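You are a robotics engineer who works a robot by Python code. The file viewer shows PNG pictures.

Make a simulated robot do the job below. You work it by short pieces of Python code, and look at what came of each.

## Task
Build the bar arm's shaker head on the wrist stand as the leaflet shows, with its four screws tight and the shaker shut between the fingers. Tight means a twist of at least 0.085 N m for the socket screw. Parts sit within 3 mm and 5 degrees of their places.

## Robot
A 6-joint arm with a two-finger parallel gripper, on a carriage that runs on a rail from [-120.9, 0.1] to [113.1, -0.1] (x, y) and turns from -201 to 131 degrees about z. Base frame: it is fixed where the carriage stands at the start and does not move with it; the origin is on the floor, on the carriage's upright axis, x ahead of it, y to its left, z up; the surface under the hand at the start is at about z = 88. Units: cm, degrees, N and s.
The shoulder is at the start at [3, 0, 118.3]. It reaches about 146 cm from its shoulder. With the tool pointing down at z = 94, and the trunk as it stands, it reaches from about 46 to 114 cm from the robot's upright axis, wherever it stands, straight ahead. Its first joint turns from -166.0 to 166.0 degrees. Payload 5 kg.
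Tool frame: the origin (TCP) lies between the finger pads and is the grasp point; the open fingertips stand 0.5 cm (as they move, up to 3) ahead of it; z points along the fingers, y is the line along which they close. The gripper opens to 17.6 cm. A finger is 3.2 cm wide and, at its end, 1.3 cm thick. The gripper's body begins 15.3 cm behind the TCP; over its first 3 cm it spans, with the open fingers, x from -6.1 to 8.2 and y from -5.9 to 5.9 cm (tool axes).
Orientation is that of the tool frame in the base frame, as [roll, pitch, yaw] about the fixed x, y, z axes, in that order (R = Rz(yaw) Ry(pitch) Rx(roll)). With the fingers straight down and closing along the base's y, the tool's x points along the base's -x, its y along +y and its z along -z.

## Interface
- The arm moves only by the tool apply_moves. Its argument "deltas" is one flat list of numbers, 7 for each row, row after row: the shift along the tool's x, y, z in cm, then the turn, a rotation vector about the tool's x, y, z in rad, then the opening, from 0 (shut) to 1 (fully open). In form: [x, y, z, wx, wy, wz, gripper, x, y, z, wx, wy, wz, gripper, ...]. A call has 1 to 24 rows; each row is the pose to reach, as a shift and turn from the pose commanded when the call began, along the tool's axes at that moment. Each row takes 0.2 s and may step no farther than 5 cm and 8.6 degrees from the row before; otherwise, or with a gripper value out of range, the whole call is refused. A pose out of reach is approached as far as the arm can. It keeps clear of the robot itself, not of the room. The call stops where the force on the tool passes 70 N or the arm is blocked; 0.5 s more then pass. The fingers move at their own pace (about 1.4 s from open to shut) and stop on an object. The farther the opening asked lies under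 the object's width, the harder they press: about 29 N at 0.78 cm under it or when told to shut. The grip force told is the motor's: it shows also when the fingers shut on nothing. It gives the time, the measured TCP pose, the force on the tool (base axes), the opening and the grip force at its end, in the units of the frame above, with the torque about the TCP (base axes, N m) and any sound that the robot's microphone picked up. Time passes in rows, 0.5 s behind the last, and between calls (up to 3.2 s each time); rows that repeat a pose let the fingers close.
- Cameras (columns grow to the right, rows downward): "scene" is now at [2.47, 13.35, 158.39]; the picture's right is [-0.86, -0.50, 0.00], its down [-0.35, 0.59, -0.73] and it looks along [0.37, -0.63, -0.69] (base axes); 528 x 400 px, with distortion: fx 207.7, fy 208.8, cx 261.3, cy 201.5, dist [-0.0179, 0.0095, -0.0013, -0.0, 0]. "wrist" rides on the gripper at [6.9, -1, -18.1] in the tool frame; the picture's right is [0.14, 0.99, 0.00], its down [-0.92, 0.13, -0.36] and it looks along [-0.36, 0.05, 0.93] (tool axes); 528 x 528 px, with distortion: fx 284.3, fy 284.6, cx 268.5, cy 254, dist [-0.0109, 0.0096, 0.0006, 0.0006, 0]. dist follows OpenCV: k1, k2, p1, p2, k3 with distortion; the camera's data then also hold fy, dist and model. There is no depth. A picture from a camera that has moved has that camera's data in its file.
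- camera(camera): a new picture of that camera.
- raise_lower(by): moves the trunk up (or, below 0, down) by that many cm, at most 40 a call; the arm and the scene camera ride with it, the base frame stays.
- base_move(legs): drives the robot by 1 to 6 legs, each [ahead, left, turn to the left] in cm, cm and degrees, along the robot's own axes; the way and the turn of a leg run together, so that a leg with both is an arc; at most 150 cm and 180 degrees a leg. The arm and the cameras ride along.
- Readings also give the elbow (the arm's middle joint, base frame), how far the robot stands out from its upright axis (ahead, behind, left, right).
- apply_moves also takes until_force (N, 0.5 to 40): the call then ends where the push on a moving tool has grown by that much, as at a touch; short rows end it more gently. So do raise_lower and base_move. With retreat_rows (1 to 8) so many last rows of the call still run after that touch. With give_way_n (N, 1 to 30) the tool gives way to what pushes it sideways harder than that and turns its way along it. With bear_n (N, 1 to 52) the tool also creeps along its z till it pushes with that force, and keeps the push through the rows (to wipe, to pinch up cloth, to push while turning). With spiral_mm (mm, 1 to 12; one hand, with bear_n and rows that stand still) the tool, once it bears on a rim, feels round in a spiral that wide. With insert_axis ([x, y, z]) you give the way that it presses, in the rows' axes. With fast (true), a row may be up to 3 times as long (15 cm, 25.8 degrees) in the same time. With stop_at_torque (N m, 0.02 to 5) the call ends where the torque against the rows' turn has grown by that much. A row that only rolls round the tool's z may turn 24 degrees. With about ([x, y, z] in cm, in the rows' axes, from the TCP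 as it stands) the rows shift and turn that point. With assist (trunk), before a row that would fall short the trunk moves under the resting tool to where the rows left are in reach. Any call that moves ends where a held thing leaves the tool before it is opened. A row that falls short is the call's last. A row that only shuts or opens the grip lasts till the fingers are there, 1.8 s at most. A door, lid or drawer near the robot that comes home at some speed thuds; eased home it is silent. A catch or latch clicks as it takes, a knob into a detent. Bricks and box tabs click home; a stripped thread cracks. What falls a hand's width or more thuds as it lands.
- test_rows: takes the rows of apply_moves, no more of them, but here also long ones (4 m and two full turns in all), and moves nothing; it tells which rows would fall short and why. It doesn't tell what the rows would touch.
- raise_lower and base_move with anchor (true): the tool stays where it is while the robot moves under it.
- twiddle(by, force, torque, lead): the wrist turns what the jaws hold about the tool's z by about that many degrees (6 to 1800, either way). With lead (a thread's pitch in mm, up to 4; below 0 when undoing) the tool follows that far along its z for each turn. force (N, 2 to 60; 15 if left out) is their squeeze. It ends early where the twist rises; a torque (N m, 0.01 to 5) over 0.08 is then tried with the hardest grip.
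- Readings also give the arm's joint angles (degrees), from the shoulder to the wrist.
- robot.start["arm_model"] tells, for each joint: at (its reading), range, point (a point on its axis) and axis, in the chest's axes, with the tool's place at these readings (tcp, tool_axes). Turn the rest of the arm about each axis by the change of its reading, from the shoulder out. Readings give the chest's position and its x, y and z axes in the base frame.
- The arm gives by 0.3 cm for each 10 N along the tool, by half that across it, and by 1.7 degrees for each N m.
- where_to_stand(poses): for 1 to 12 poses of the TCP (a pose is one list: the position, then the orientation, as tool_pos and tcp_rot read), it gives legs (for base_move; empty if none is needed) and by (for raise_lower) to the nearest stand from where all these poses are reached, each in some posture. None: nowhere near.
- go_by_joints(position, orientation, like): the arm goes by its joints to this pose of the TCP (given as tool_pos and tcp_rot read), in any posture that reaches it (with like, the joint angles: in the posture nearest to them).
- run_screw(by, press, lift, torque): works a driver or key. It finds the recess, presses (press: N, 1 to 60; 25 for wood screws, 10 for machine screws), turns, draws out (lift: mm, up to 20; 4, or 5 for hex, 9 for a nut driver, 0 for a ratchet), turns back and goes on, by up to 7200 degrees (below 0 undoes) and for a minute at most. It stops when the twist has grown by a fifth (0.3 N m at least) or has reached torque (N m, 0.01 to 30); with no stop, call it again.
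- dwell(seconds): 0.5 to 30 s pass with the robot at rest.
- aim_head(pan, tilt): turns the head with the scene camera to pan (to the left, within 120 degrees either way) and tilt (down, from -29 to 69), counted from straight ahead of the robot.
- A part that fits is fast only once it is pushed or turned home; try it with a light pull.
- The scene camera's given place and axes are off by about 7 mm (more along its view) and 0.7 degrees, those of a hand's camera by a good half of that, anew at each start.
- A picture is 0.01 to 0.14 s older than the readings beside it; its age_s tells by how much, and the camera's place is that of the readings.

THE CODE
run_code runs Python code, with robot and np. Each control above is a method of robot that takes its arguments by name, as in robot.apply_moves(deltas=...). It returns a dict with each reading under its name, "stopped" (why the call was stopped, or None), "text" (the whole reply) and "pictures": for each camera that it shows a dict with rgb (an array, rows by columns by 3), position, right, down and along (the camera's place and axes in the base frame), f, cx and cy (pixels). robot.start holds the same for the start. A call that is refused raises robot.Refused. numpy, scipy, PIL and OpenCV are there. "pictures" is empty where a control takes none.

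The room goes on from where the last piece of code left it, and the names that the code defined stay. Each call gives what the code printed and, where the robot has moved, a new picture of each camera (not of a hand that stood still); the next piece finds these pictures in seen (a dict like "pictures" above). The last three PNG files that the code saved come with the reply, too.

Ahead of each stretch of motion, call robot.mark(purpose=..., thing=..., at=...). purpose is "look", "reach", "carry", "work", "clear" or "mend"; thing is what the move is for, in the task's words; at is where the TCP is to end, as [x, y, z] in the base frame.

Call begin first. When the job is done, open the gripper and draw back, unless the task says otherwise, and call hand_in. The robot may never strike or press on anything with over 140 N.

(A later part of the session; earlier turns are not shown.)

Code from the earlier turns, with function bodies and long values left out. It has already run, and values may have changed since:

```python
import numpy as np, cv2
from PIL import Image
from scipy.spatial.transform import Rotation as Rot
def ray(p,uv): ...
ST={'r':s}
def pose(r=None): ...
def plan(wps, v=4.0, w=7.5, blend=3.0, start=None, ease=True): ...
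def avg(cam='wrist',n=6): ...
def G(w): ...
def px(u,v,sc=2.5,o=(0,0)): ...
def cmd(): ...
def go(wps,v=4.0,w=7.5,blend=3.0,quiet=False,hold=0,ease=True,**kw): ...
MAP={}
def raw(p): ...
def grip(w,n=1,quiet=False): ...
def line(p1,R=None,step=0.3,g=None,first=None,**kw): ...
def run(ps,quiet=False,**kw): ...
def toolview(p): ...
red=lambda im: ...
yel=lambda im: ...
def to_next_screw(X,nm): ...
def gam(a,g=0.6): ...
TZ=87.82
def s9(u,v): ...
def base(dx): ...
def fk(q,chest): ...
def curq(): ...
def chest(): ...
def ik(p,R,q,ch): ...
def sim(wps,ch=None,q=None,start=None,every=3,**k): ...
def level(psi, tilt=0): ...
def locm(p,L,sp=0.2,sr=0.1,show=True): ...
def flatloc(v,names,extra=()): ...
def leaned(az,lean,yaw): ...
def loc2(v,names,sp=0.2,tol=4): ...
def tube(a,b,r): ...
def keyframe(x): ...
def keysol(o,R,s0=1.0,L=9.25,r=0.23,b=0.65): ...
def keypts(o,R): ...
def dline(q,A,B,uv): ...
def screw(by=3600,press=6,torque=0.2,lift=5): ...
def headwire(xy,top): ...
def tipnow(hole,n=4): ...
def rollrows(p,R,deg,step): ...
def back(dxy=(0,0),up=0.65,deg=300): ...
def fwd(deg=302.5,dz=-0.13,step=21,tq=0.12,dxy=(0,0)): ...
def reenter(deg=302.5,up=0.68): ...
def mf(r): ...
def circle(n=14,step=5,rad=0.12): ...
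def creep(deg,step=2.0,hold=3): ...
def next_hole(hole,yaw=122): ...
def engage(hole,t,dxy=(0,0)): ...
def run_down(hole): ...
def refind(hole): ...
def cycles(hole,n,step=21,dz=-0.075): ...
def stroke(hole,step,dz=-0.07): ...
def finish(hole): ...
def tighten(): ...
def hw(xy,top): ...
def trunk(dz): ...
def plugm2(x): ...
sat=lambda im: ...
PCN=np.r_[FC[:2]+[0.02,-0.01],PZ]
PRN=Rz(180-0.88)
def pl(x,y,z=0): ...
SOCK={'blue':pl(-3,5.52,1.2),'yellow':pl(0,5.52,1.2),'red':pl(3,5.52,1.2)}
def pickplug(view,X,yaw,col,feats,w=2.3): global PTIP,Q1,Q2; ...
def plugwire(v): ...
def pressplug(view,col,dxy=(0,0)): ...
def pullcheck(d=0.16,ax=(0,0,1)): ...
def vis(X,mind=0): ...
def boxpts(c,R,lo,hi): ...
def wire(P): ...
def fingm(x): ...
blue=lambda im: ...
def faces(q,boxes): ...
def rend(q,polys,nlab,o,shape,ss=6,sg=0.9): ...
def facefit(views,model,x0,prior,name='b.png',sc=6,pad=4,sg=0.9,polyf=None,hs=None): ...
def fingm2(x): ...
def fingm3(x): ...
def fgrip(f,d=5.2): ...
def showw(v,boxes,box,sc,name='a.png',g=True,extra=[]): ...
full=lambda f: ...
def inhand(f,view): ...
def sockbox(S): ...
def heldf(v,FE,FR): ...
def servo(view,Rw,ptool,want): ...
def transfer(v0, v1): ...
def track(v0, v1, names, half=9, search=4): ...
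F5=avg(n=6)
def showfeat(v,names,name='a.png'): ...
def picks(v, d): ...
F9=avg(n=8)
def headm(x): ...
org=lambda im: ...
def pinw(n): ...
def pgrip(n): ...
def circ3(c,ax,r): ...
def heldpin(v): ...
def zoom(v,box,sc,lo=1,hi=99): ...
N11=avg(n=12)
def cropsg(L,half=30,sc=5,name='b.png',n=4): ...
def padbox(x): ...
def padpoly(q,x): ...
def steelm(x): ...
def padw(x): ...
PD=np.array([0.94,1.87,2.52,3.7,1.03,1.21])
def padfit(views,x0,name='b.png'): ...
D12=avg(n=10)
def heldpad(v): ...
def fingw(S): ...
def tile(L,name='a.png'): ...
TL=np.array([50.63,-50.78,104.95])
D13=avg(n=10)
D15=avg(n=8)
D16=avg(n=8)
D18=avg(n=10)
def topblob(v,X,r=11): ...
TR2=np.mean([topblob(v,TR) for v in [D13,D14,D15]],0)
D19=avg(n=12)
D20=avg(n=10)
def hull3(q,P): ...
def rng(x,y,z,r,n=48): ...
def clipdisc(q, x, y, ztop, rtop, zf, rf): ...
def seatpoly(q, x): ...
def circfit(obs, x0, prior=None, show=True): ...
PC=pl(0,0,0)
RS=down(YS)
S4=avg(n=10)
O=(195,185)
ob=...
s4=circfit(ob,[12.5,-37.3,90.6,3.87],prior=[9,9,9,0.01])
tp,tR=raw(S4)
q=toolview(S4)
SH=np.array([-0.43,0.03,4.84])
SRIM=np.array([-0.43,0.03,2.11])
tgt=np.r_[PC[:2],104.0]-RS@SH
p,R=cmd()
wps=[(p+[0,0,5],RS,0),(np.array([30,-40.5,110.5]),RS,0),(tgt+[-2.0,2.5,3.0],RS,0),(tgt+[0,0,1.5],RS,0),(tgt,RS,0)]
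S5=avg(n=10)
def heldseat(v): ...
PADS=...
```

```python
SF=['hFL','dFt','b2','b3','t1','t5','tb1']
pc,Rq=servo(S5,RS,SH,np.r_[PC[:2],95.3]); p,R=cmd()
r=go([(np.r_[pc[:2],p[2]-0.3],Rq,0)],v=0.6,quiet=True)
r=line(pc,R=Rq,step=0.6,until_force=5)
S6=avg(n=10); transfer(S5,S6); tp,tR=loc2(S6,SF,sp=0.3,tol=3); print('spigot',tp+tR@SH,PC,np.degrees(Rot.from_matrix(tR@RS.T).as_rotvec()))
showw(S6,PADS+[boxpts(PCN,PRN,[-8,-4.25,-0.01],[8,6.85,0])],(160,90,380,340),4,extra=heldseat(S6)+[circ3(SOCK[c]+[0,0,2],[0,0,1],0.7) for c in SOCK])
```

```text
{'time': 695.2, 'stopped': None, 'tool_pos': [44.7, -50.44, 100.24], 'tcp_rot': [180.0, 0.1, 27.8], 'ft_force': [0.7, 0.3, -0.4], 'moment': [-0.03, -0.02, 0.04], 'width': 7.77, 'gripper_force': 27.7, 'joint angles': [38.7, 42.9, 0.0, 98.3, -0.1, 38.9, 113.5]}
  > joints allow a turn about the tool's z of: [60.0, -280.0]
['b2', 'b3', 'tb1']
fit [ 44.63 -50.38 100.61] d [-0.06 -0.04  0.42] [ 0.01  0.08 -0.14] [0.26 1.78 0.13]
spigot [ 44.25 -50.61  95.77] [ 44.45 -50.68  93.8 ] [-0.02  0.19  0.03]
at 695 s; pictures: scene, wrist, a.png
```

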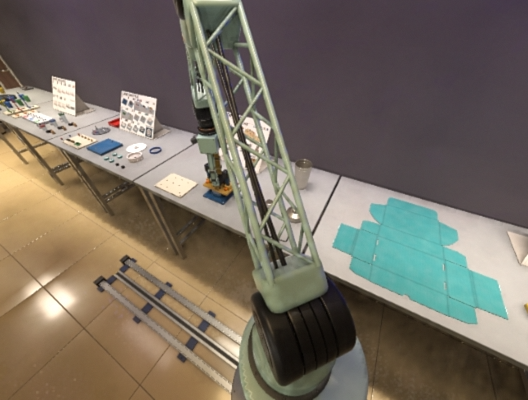

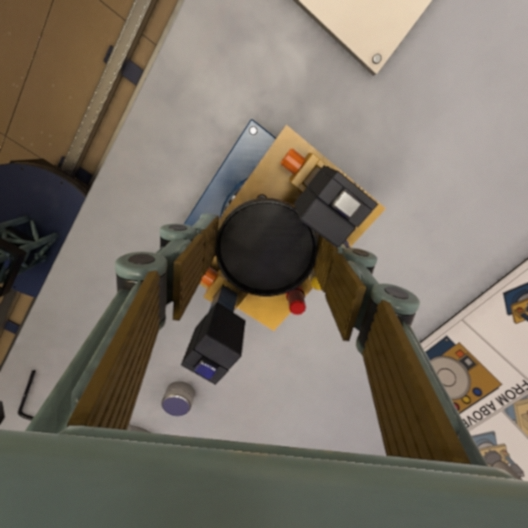

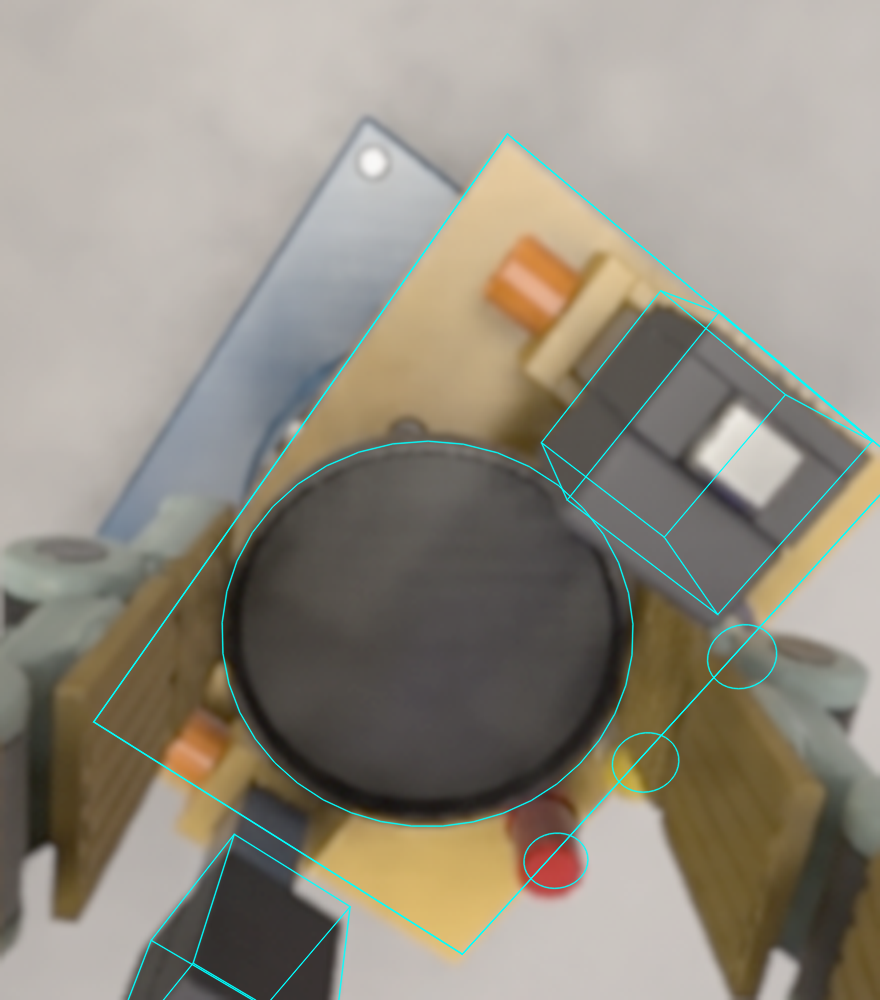

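```python
transfer(S5,S6); MAP['stL']=np.array([50.66,-50.83,104.95])
showfeat(S6,['b3','tb1','pFL','pBL','pBR','plR','stL','pinL'],name='b.png')
```

```text
b3 [168 168]
tb1 [514 176]
pFL [850 179]
pBL [1177  179]
pBR [172 509]
plR [508 507]
stL [846 514]
pinL [1176  504]
at 695 s; pictures: b.png
```

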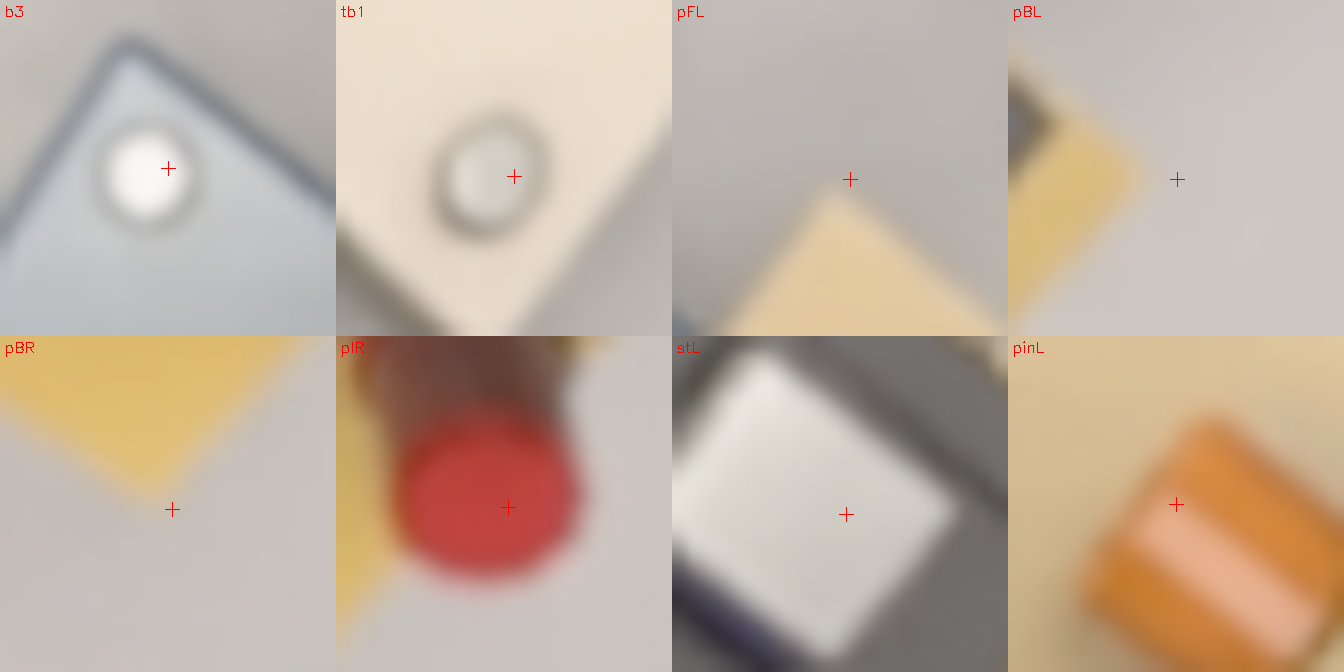

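```python
Lq=picks(S6,{'b3':(148-168,176-168),'tb1':(492-514,177-176),'pFL':(833-850,180-179),'pBL':(1158-1177,178-179),'pBR':(154-172,510-509),'plR':(489-508,502-507),'stL':(797-846,505-514)})
tp,tR=locm(S6,Lq,sp=0.3,sr=0.1); print('spigot',tp+tR@SH,PC,np.degrees(Rot.from_matrix(tR@RS.T).as_rotvec()))
print('blue plug in tool',tR.T@(MAP['plB']-tp),'yellow',tR.T@(MAP['plY']-tp))
Image.fromarray(np.hstack([zoom(v,(205,190,325,305),5) for v in [S4,S6]])).save('a.png')
```

```text
fit [ 44.75 -50.46 100.22] d [ 0.06 -0.13  0.04] [0.15 0.01 0.02] [0.48 0.09 0.61 0.12 0.28 0.29 0.1 ]
spigot [ 44.37 -50.68  95.39] [ 44.45 -50.68  93.8 ] [0.12 0.11 0.19]
blue plug in tool [-0.38  6.35  3.24] yellow [-3.02  4.91  3.24]
at 695 s; pictures: a.png
```

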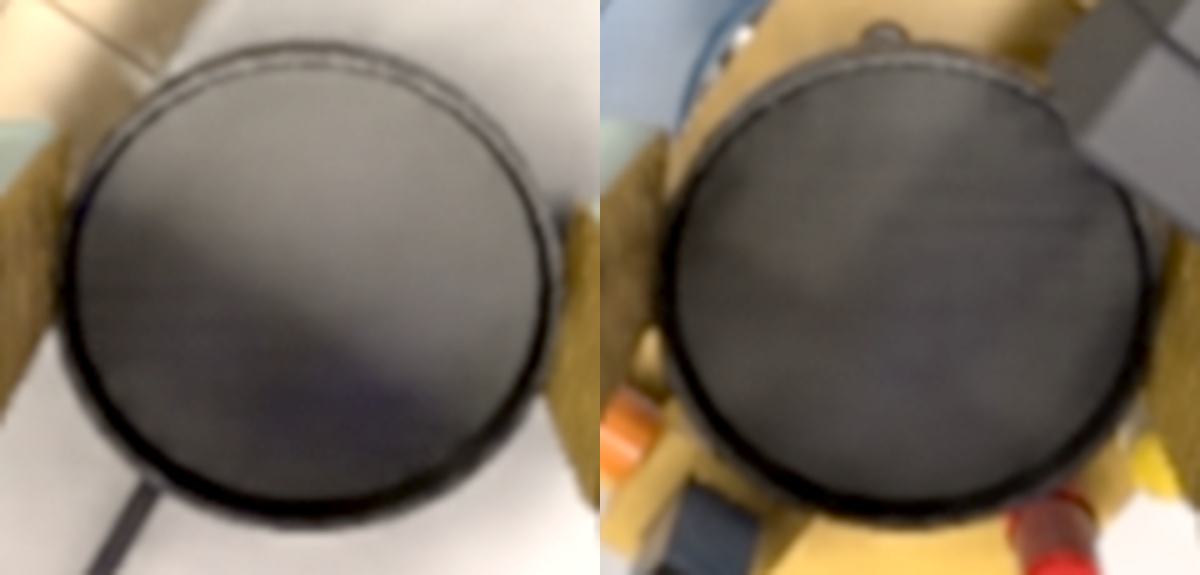

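```python
robot.mark(purpose='work',thing='seat',at=[44.83,-50.47,97.6])
p,R=cmd(); p0=pose()[0]
r=line(p+[0.07,0,-3.3],step=0.2,first=p+[0.07,0,-0.3],until_force=5); print(pose()[0]-p0)
SG=['b3','tb1','pFL','pBL','pBR','plR']
S7=avg(n=10); transfer(S6,S7); tp,tR=locm(S7,track(S6,S7,SG,half=7),sp=0.3,sr=0.1); print('spigot',tp+tR@SH,PC)
showw(S7,[boxpts(PCN,PRN,[-8,-4.25,-0.01],[8,6.85,0])],(160,90,380,340),4,extra=heldseat(S7))
```

```text
{'time': 697.6, 'stopped': "stopped in row 10: the force on the tool changed by as much as was asked; the commanded pose now lies on the row's line, as far along as the tool got", 'tool_pos': [44.84, -50.41, 98.56], 'tcp_rot': [179.9, 0.1, 27.8], 'ft_force': [0.0, 1.3, 0.8], 'moment': [-0.07, -0.02, 0.02], 'width': 7.77, 'gripper_force': 28.0, 'joint angles': [38.7, 43.9, 0.0, 98.5, -0.1, 37.5, 113.6]}
  > joints allow a turn about the tool's z of: [60.0, -280.0]
  > stopped in row 10: the force on the tool changed by as much as was asked; the commanded pose now lies on the row's line, as far along as the tool got
[ 0.14  0.03 -1.68]
['b3', 'tb1', 'pFL', 'pBR', 'plR']
fit [ 44.85 -50.45  98.67] d [ 0.04 -0.05  0.13] [ 0.   -0.05  0.03] [0.26 0.19 0.11 0.03 0.09]
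spigot [ 44.48 -50.69  93.83] [ 44.45 -50.68  93.8 ]
at 698 s; pictures: scene, wrist, a.png
```

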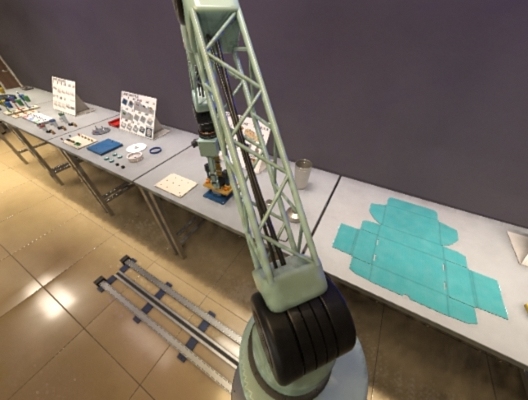

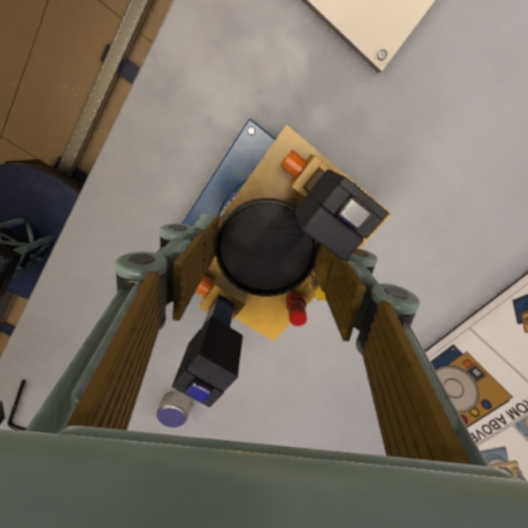

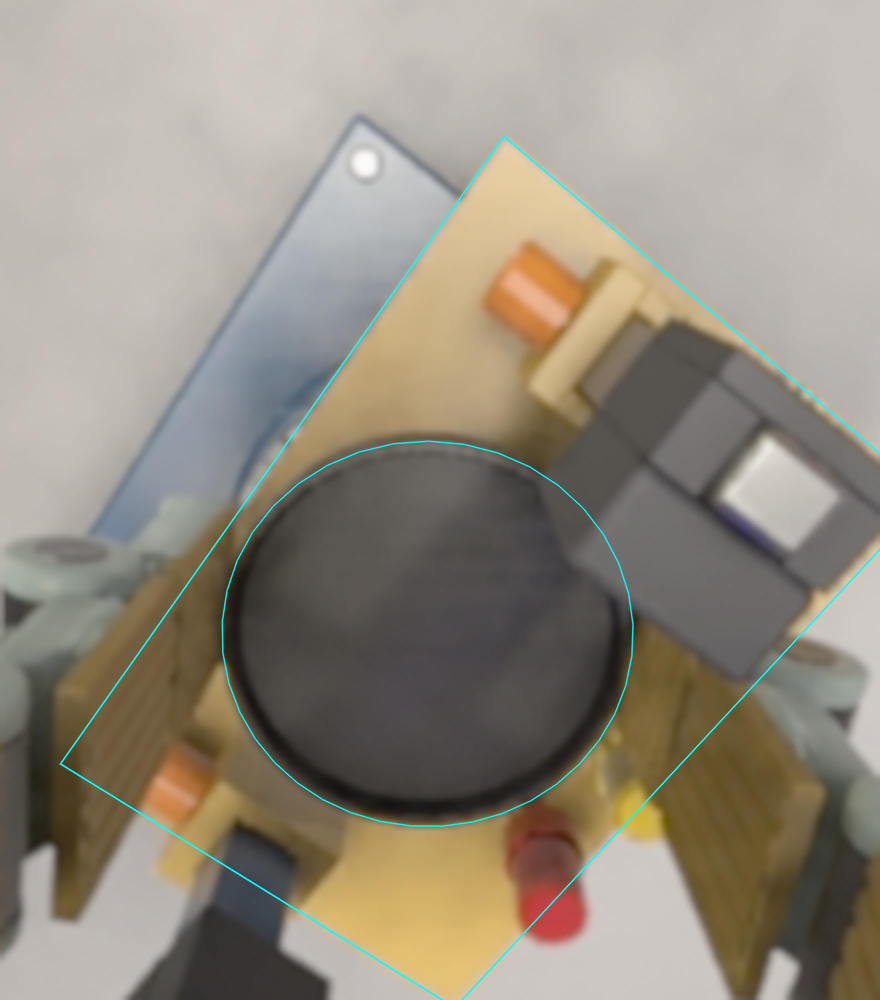

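```python
for v in [D12,D13,D15,D18,D19,D20]: print(topblob(v,np.r_[PC[:2],93.3],r=15))
def rimfit(v,x0,thr=None):
    # inner edge of the rim (the dark line), by the darkest ring
    q=toolview(v); g=cv2.GaussianBlur(v['rgb'].astype(np.float32).mean(2),(0,0),0.5); out=[]
    return q
S7=avg(n=20); transfer(S6,S7); tp,tR=locm(S7,track(S6,S7,SG,half=7),sp=0.3,sr=0.1); print('spigot',tp+tR@SH,PC)
showfeat(S7,['b3','tb1','pFL','pBR','plR','stL','pFR','plY'],name='b.png')
Image.fromarray(np.hstack([zoom(v,(205,190,325,305),5) for v in [S6,S7]])).save('a.png')
```

```text
[ 44.37 -50.71  93.3 ]
[ 44.36 -50.7   93.3 ]
[ 44.33 -50.7   93.3 ]
[ 44.5  -50.68  93.3 ]
[ 44.51 -50.68  93.3 ]
[ 44.54 -50.68  93.3 ]
['b3', 'tb1', 'pFL', 'pBR', 'plR']
fit [ 44.85 -50.45  98.67] d [ 0.04 -0.05  0.13] [ 0.   -0.05  0.03] [0.26 0.19 0.11 0.02 0.09]
spigot [ 44.48 -50.69  93.83] [ 44.45 -50.68  93.8 ]
b3 [175 175]
tb1 [507 179]
pFL [851 169]
pBR [1184  179]
plR [176 507]
stL [505 514]
pFR [841 504]
plY [1186  508]
at 698 s; pictures: b.png, a.png
```

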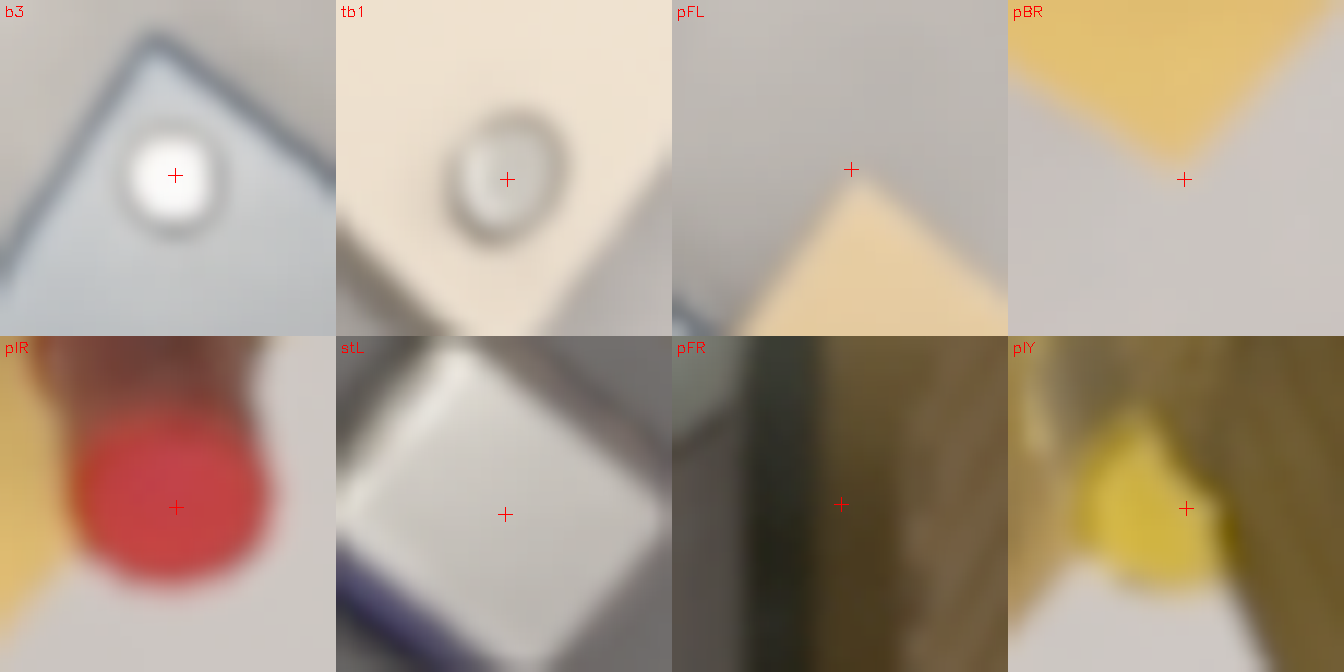

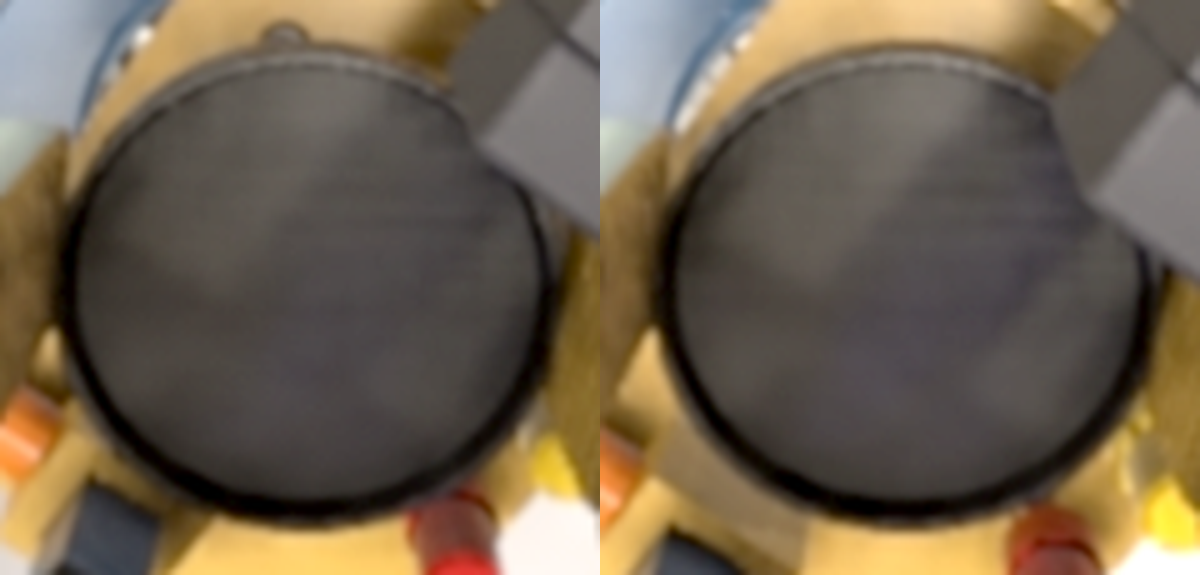

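```python
p,R=cmd(); p0=pose()[0]
r=run([(p,R,0)]*3,bear_n=7,spiral_mm=2); print(pose()[0]-p0)
S8=avg(n=10); transfer(S7,S8); tp,tR=locm(S8,track(S7,S8,SG,half=7),sp=0.3,sr=0.1); print('spigot',tp+tR@SH,PC)
Image.fromarray(np.hstack([zoom(v,(205,190,325,305),5) for v in [S7,S8]])).save('a.png')
```

```text
{'time': 704.3, 'stopped': 'stopped in row 3: it sank and bears again, or is held from two sides; the commanded pose is now the measured one', 'tool_pos': [44.73, -50.21, 98.14], 'tcp_rot': [176.1, 1.1, 27.5], 'ft_force': [0.8, 0.9, 1.7], 'moment': [0.0, 0.02, -0.04], 'width': 7.77, 'gripper_force': 27.6, 'joint angles': [37.5, 43.2, 0.0, 101.7, -5.1, 32.1, 119.2]}
  > mean force: [-0.41, 0.92, 5.9]
  > joints allow a turn about the tool's z of: [50.0, -290.0]
  > the tool went since the first touch: [-0.11, 0.25, -0.55]
  > stopped in row 3: it sank and bears again, or is held from two sides; the commanded pose is now the measured one
[-0.11  0.2  -0.42]
['b3', 'tb1', 'pFL', 'pBR', 'plR']
fit [ 44.75 -50.2   98.07] d [ 0.06 -0.1   0.04] [ 0.01 -0.04  0.12] [0.05 0.09 0.17 0.09 0.09]
spigot [ 44.45 -50.76  93.25] [ 44.45 -50.68  93.8 ]
at 704 s; pictures: scene, wrist, a.png
```

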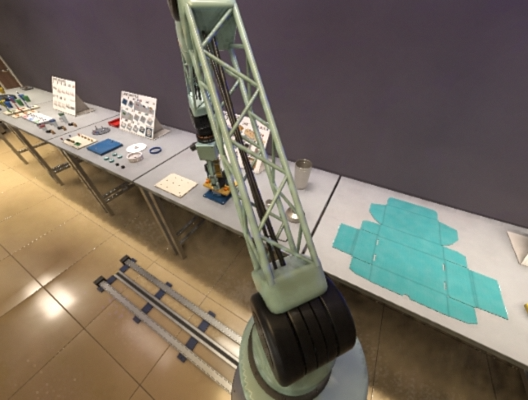

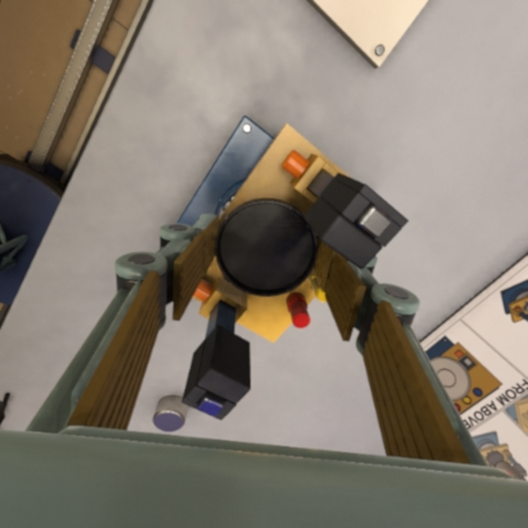

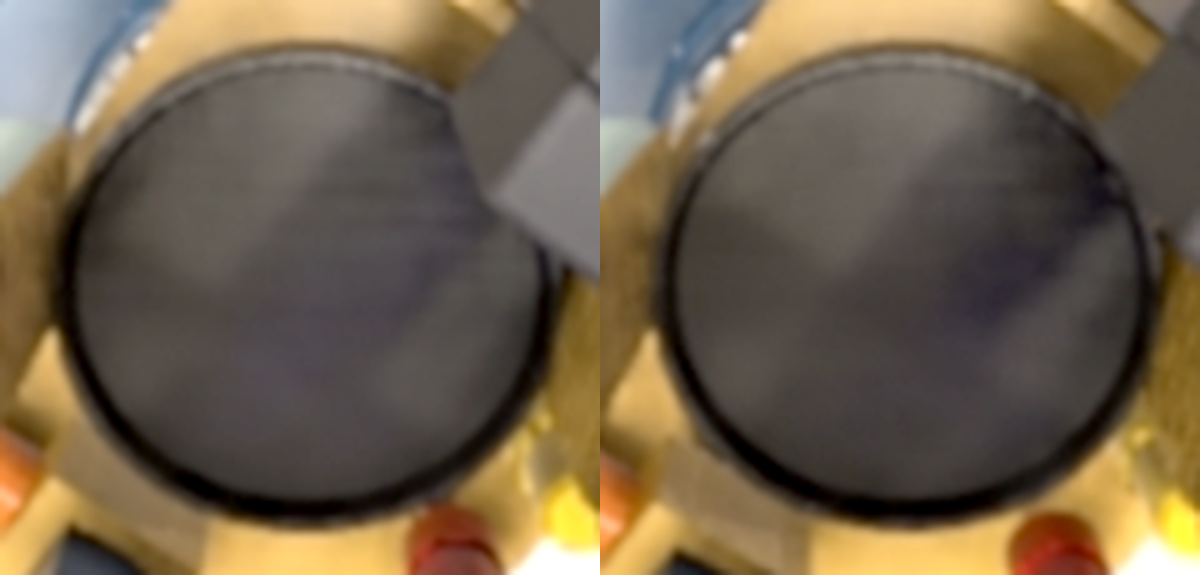

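```python
piv=np.array([-0.43,0.03,4.55]); tp,tR=S8['fit']; p,R=cmd(); p0=pose()[0]
Rn=RS@tR.T@R; c=p+R@piv
rv=Rot.from_matrix(Rn@R.T).as_rotvec(); ps=[]
for t in np.linspace(0,1,5)[1:]:
    Ri=Rot.from_rotvec(rv*t).as_matrix()@R; ps.append((c-Ri@piv,Ri,0))
r=run(ps+[ps[-1]]*2); 
p,R=cmd()
r=line(p+[0,0,-1.2],step=0.12,until_force=8); print(pose()[0]-p0)
S9=avg(n=10); transfer(S7,S9); tp,tR=locm(S9,track(S7,S9,SG,half=7),sp=0.3,sr=0.1); print('spigot',tp+tR@SH,PC,np.degrees(Rot.from_matrix(tR@RS.T).as_rotvec()))
Image.fromarray(np.hstack([zoom(v,(205,190,325,305),5) for v in [S7,S9]])).save('a.png')
```

```text
{'time': 705.5, 'stopped': None, 'tool_pos': [44.79, -50.28, 98.4], 'tcp_rot': [179.2, -0.1, 27.8], 'ft_force': [-3.5, 5.2, 7.8], 'moment': [-0.35, -0.03, 0.02], 'width': 7.77, 'gripper_force': 27.6, 'joint angles': [38.6, 43.9, 0.0, 99.2, -0.4, 36.3, 113.8]}
  > mean force: [-4.02, 4.95, 7.07]
  > joints allow a turn about the tool's z of: [60.0, -280.0]
{'time': 707.0, 'stopped': "stopped in row 5: the force on the tool changed by as much as was asked; the commanded pose now lies on the row's line, as far along as the tool got", 'tool_pos': [44.78, -50.3, 98.44], 'tcp_rot': [179.1, -0.1, 28.1], 'ft_force': [-2.2, 4.4, 2.5], 'moment': [-0.1, -0.03, 0.01], 'width': 7.77, 'gripper_force': 27.7, 'joint angles': [38.6, 43.7, 0.0, 99.4, -0.5, 36.0, 113.8]}
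  > joints allow a turn about the tool's z of: [60.0, -280.0]
  > stopped in row 5: the force on the tool changed by as much as was asked; the commanded pose now lies on the row's line, as far along as the tool got
[ 0.05 -0.09  0.3 ]
['b3', 'tb1', 'pFL', 'pBR', 'plR']
fit [ 44.82 -50.42  98.49] d [ 0.02 -0.13  0.11] [ 0.01 -0.07 -0.02] [0.02 0.09 0.14 0.12 0.11]
spigot [ 44.5  -50.72  93.65] [ 44.45 -50.68  93.8 ] [-0.82 -0.55  0.41]
at 707 s; pictures: scene, wrist, a.png
```

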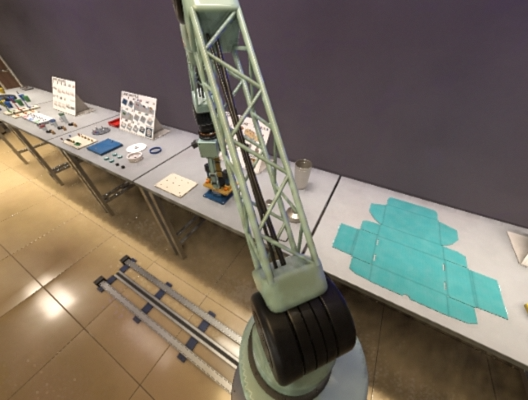

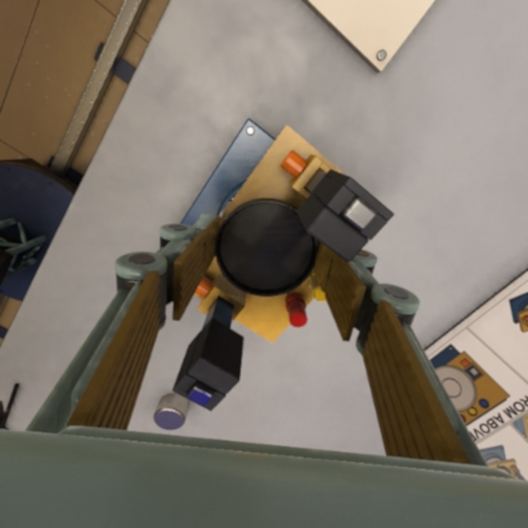

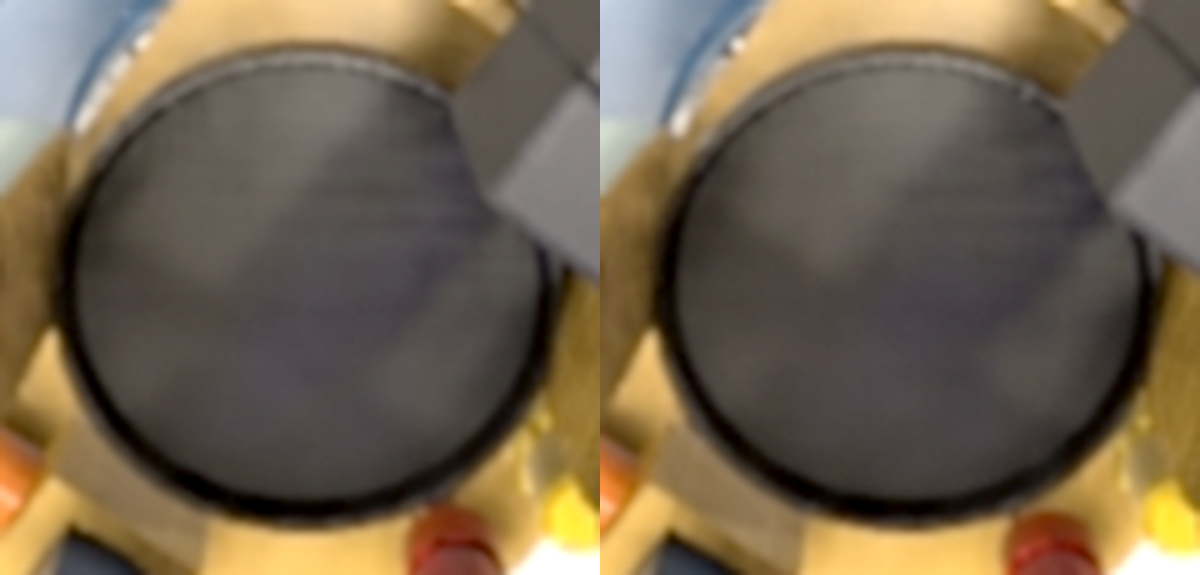

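```python
robot.mark(purpose='mend',thing='seat',at=[44.73,-50.2,98.15])
p8,R8=S8['tp'],S8['tR']; p,R=cmd(); p0=pose()[0]; print(p,p0,p8)
r=go([(p8+[0,0,0.22],R8,0)],v=0.3,w=1.2,hold=2)
p,R=cmd()
r=line(p+[0,0,-0.9],step=0.1,until_force=3.5); print(pose()[0]-p0)
S10=avg(n=10); transfer(S8,S10); tp,tR=locm(S10,track(S8,S10,SG,half=7),sp=0.3,sr=0.1); print('spigot',tp+tR@SH,PC,np.degrees(Rot.from_matrix(tR@RS.T).as_rotvec()))
print('blue plug in tool',tR.T@(MAP['plB']-tp), 'S7:',S7['fit'][1].T@(MAP['plB']-S7['fit'][0]),'S8:',S8['fit'][1].T@(MAP['plB']-S8['fit'][0]),'S9:',S9['fit'][1].T@(MAP['plB']-S9['fit'][0]))
```

```text
[ 44.8  -50.53  98.44] [ 44.78 -50.3   98.44] [ 44.73 -50.21  98.14]
{'time': 708.6, 'stopped': None, 'tool_pos': [44.71, -50.26, 98.07], 'tcp_rot': [175.9, 0.9, 27.6], 'ft_force': [-1.7, 0.0, -0.9], 'moment': [-0.08, -0.02, -0.03], 'width': 7.77, 'gripper_force': 27.9, 'joint angles': [37.5, 43.0, 0.0, 101.8, -4.8, 31.8, 118.8]}
  > mean force: [-1.02, -0.08, 0.05]
  > joints allow a turn about the tool's z of: [50.0, -290.0]
{'time': 710.0, 'stopped': "stopped in row 5: the force on the tool changed by as much as was asked; the commanded pose now lies on the row's line, as far along as the tool got", 'tool_pos': [44.69, -50.24, 98.05], 'tcp_rot': [176.1, 0.9, 27.7], 'ft_force': [-0.8, 0.5, 0.3], 'moment': [0.08, 0.08, -0.02], 'width': 7.77, 'gripper_force': 27.5, 'joint angles': [37.6, 43.2, 0.0, 101.7, -4.7, 32.1, 118.7]}
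  > joints allow a turn about the tool's z of: [50.0, -290.0]
  > stopped in row 5: the force on the tool changed by as much as was asked; the commanded pose now lies on the row's line, as far along as the tool got
[-0.09  0.06 -0.39]
['b3', 'tb1', 'pFL', 'pBL', 'pBR', 'plR']
fit [ 44.78 -50.19  98.06] d [ 0.05 -0.01  0.05] [ 0.   -0.03  0.03] [0.07 0.12 0.06 0.31 0.07 0.07]
spigot [ 44.5  -50.74  93.24] [ 44.45 -50.68  93.8 ] [-3.9  -1.01  0.09]
blue plug in tool [-0.51  6.47  1.55] S7: [-0.48  6.3   1.71] S8: [-0.46  6.48  1.56] S9: [-0.5   6.31  1.62]
at 710 s; pictures: scene, wrist
```

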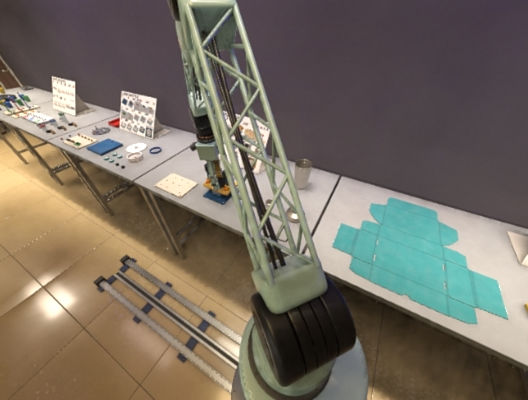

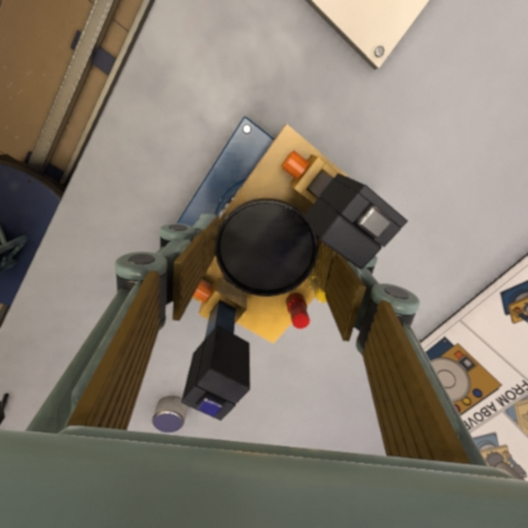

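```python
robot.mark(purpose='clear',thing='seat',at=[44.6,-50.0,101])
p,R=cmd(); sh=-R[:,1]
r=run([(p+0.1*sh,R,G(8.0)),(p+0.2*sh+[0,0,0.1],R,G(8.25)),(p+0.2*sh+[0,0,0.3],R,G(8.25))])
r=line(p+0.2*sh+[0,0,2.8],step=0.6,until_force=5)
S11=avg(n=12); transfer(S10,S11); tp,tR=locm(S11,track(S10,S11,SG,half=7),sp=0.3,sr=0.1)
Image.fromarray(zoom(S11,(195,170,345,310),7)).save('a.png')
showw(S11,[],(195,170,345,310),7,name='b.png',extra=[circ3(np.r_[PC[:2],95.55],[0,0,1],3.87)])
```

```text
{'time': 711.0, 'stopped': None, 'tool_pos': [44.71, -50.01, 98.13], 'tcp_rot': [176.1, 1.0, 27.7], 'ft_force': [0.3, -0.3, 0.3], 'moment': [0.01, 0.01, -0.05], 'width': 8.29, 'gripper_force': 0.1, 'joint angles': [37.5, 42.9, 0.0, 101.8, -4.7, 32.2, 118.7]}
  > joints allow a turn about the tool's z of: [50.0, -290.0]
{'time': 712.4, 'stopped': None, 'tool_pos': [44.81, -50.02, 100.83], 'tcp_rot': [176.1, 0.9, 27.7], 'ft_force': [-0.2, -0.1, 0.7], 'moment': [0.0, 0.01, 0.04], 'width': 8.29, 'gripper_force': 0.0, 'joint angles': [37.5, 41.3, 0.0, 101.4, -4.4, 34.3, 118.4]}
  > joints allow a turn about the tool's z of: [50.0, -290.0]
['b3', 'tb1', 'pFL', 'pBR', 'plR']
fit [ 44.72 -50.07 100.87] d [-0.05 -0.07  0.11] [0.05 0.11 0.02] [0.47 0.17 0.05 0.02 0.2 ]
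at 712 s; pictures: scene, wrist, a.png, b.png
```

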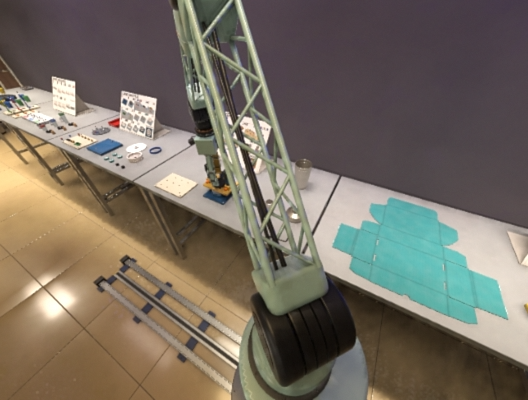

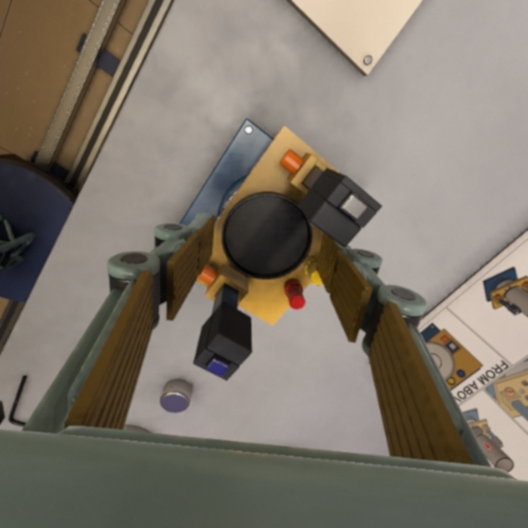

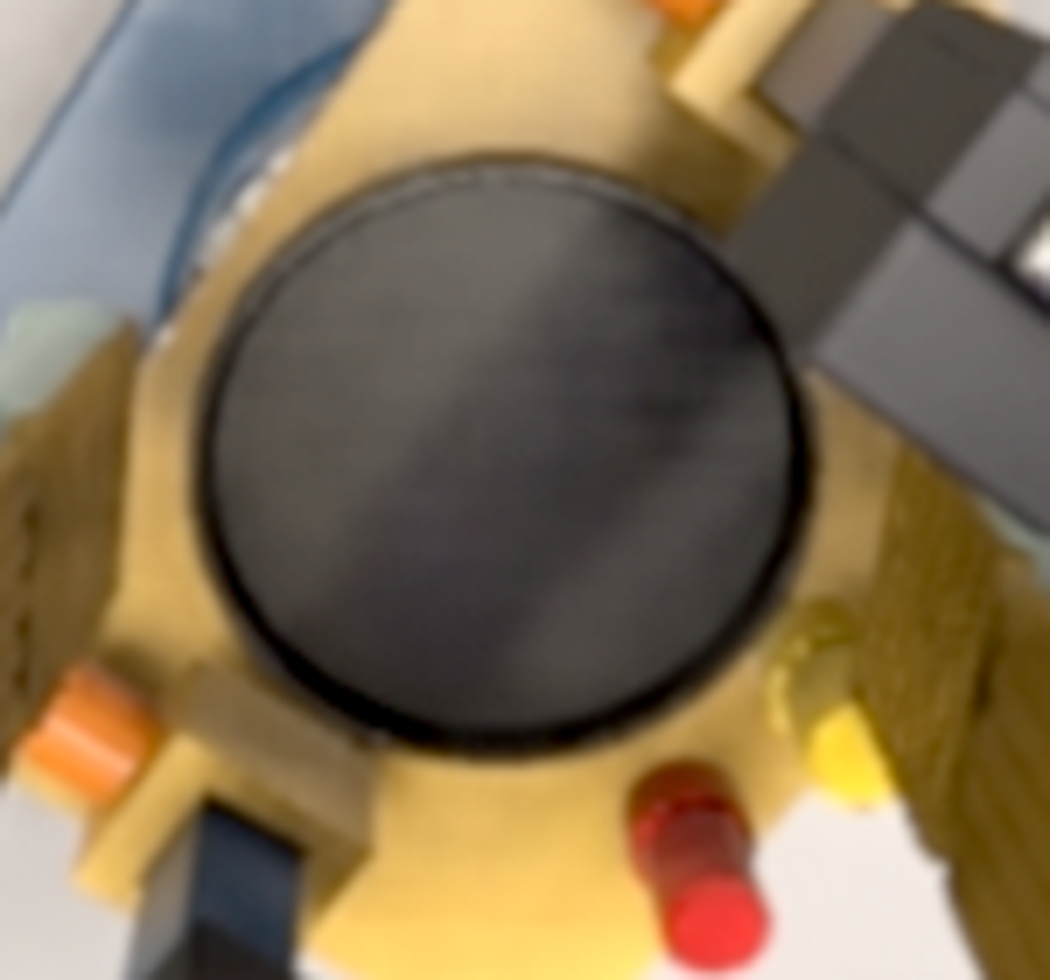

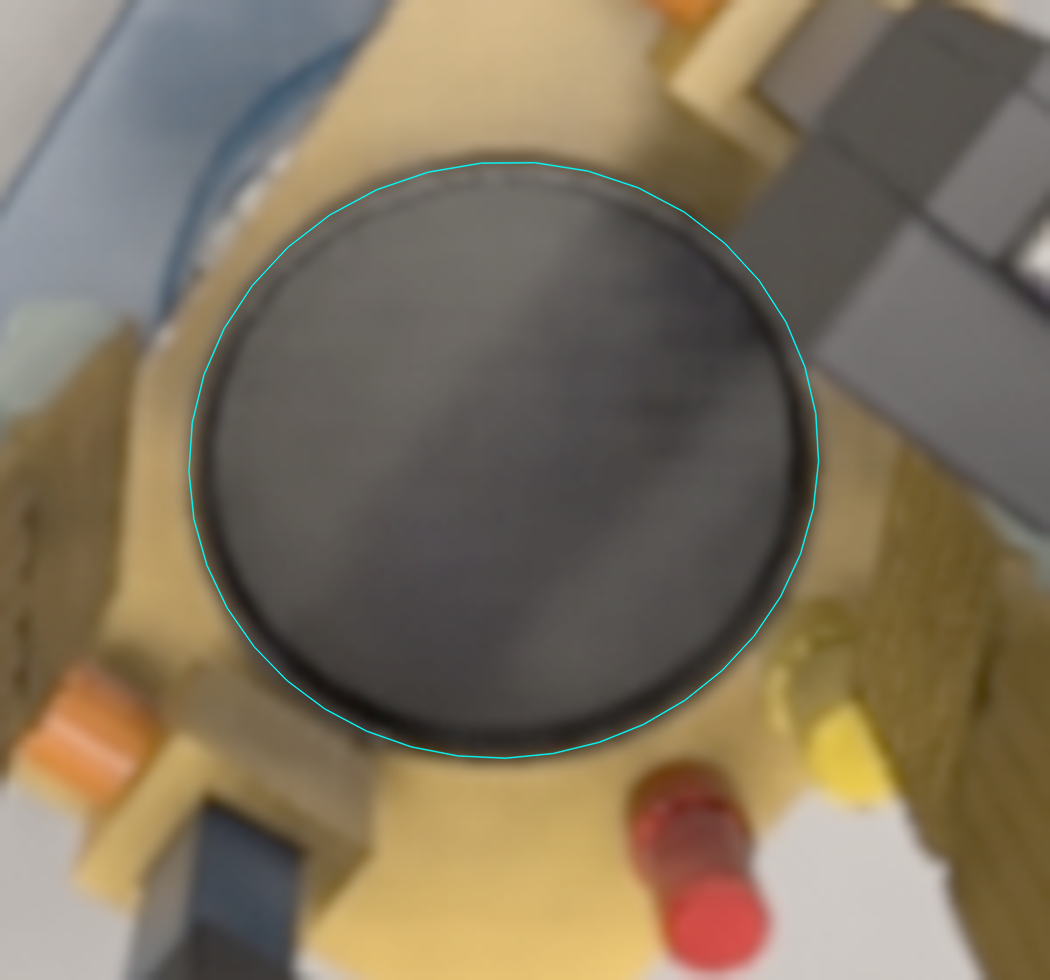

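```python
ob=[(S11,px(u,v,7,(195,170))) for u,v in [(192,470),(225,595),(320,708),(500,763),(660,725),(770,620),(818,460),(230,320)]]
print(circfit(ob,[PC[0],PC[1],95.6,3.87],prior=[9,9,9,0.01]))
robot.mark(purpose='work',thing='seat',at=[44.45,-50.68,98.1])
pc,Rq=servo(S11,RS,np.zeros(3),np.r_[PC[:2],100.3])
r=go([(pc,Rq,0)],v=0.3,w=1.0,quiet=True)
if ST['r']['width']>0.3: r=grip(0,quiet=True)
p,R=cmd(); p0=pose()[0]
r=line(p+[0,0,-3.6],step=0.25,until_force=20); print(pose()[0]-p0)
S12=avg(n=10); transfer(S7,S12); tp,tR=locm(S12,track(S7,S12,SG,half=7),sp=0.3,sr=0.1); print('fingertips',tp+tR@[0,0,2.98])
```

```text
[ 44.41 -50.75  95.54   3.87] rms px 0.362245851317791
[ 44.41 -50.75  95.54   3.87]
{'time': 717.3, 'stopped': "stopped in row 14: the force on the tool changed by as much as was asked; the commanded pose now lies on the row's line, as far along as the tool got", 'tool_pos': [44.42, -50.62, 98.1], 'tcp_rot': [179.7, 0.0, 27.7], 'ft_force': [-0.1, -1.4, 2.4], 'moment': [0.01, 0.02, 0.01], 'width': 0.0, 'gripper_force': 22.1, 'joint angles': [39.0, 44.1, 0.0, 99.1, -0.3, 36.6, 113.5]}
  > joints allow a turn about the tool's z of: [60.0, -280.0]
  > stopped in row 14: the force on the tool changed by as much as was asked; the commanded pose now lies on the row's line, as far along as the tool got
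[-0.09  0.05 -1.94]
['b3', 'tb1', 'pFL']
fit [ 44.44 -50.66  98.09] d [-0.02 -0.05  0.04] [-0.01  0.02  0.04] [0.13 0.04 0.06]
fingertips [ 44.44 -50.67  95.11]
at 717 s; pictures: scene, wrist
```

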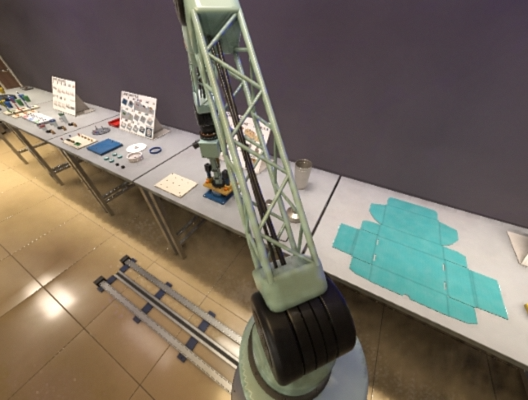

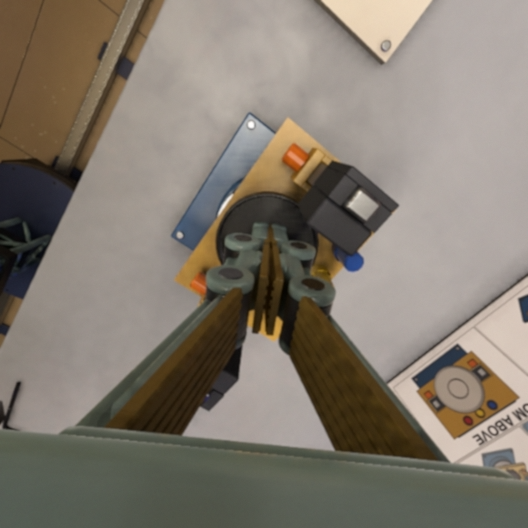

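```python
Image.fromarray(np.hstack([zoom(F9,(385,190,485,300),7),zoom(N11,(375,155,475,265),7)])).save('a.png')
Image.fromarray(np.hstack([zoom(D16,(0,255,180,435),4),zoom(F5,(440,185,528,300),6)[:690].repeat(1,0) if False else np.pad(zoom(F5,(438,185,528,305),6),((0,0),(0,0),(0,0)))])).save('b.png')
```

```text
at 717 s; pictures: a.png, b.png
```

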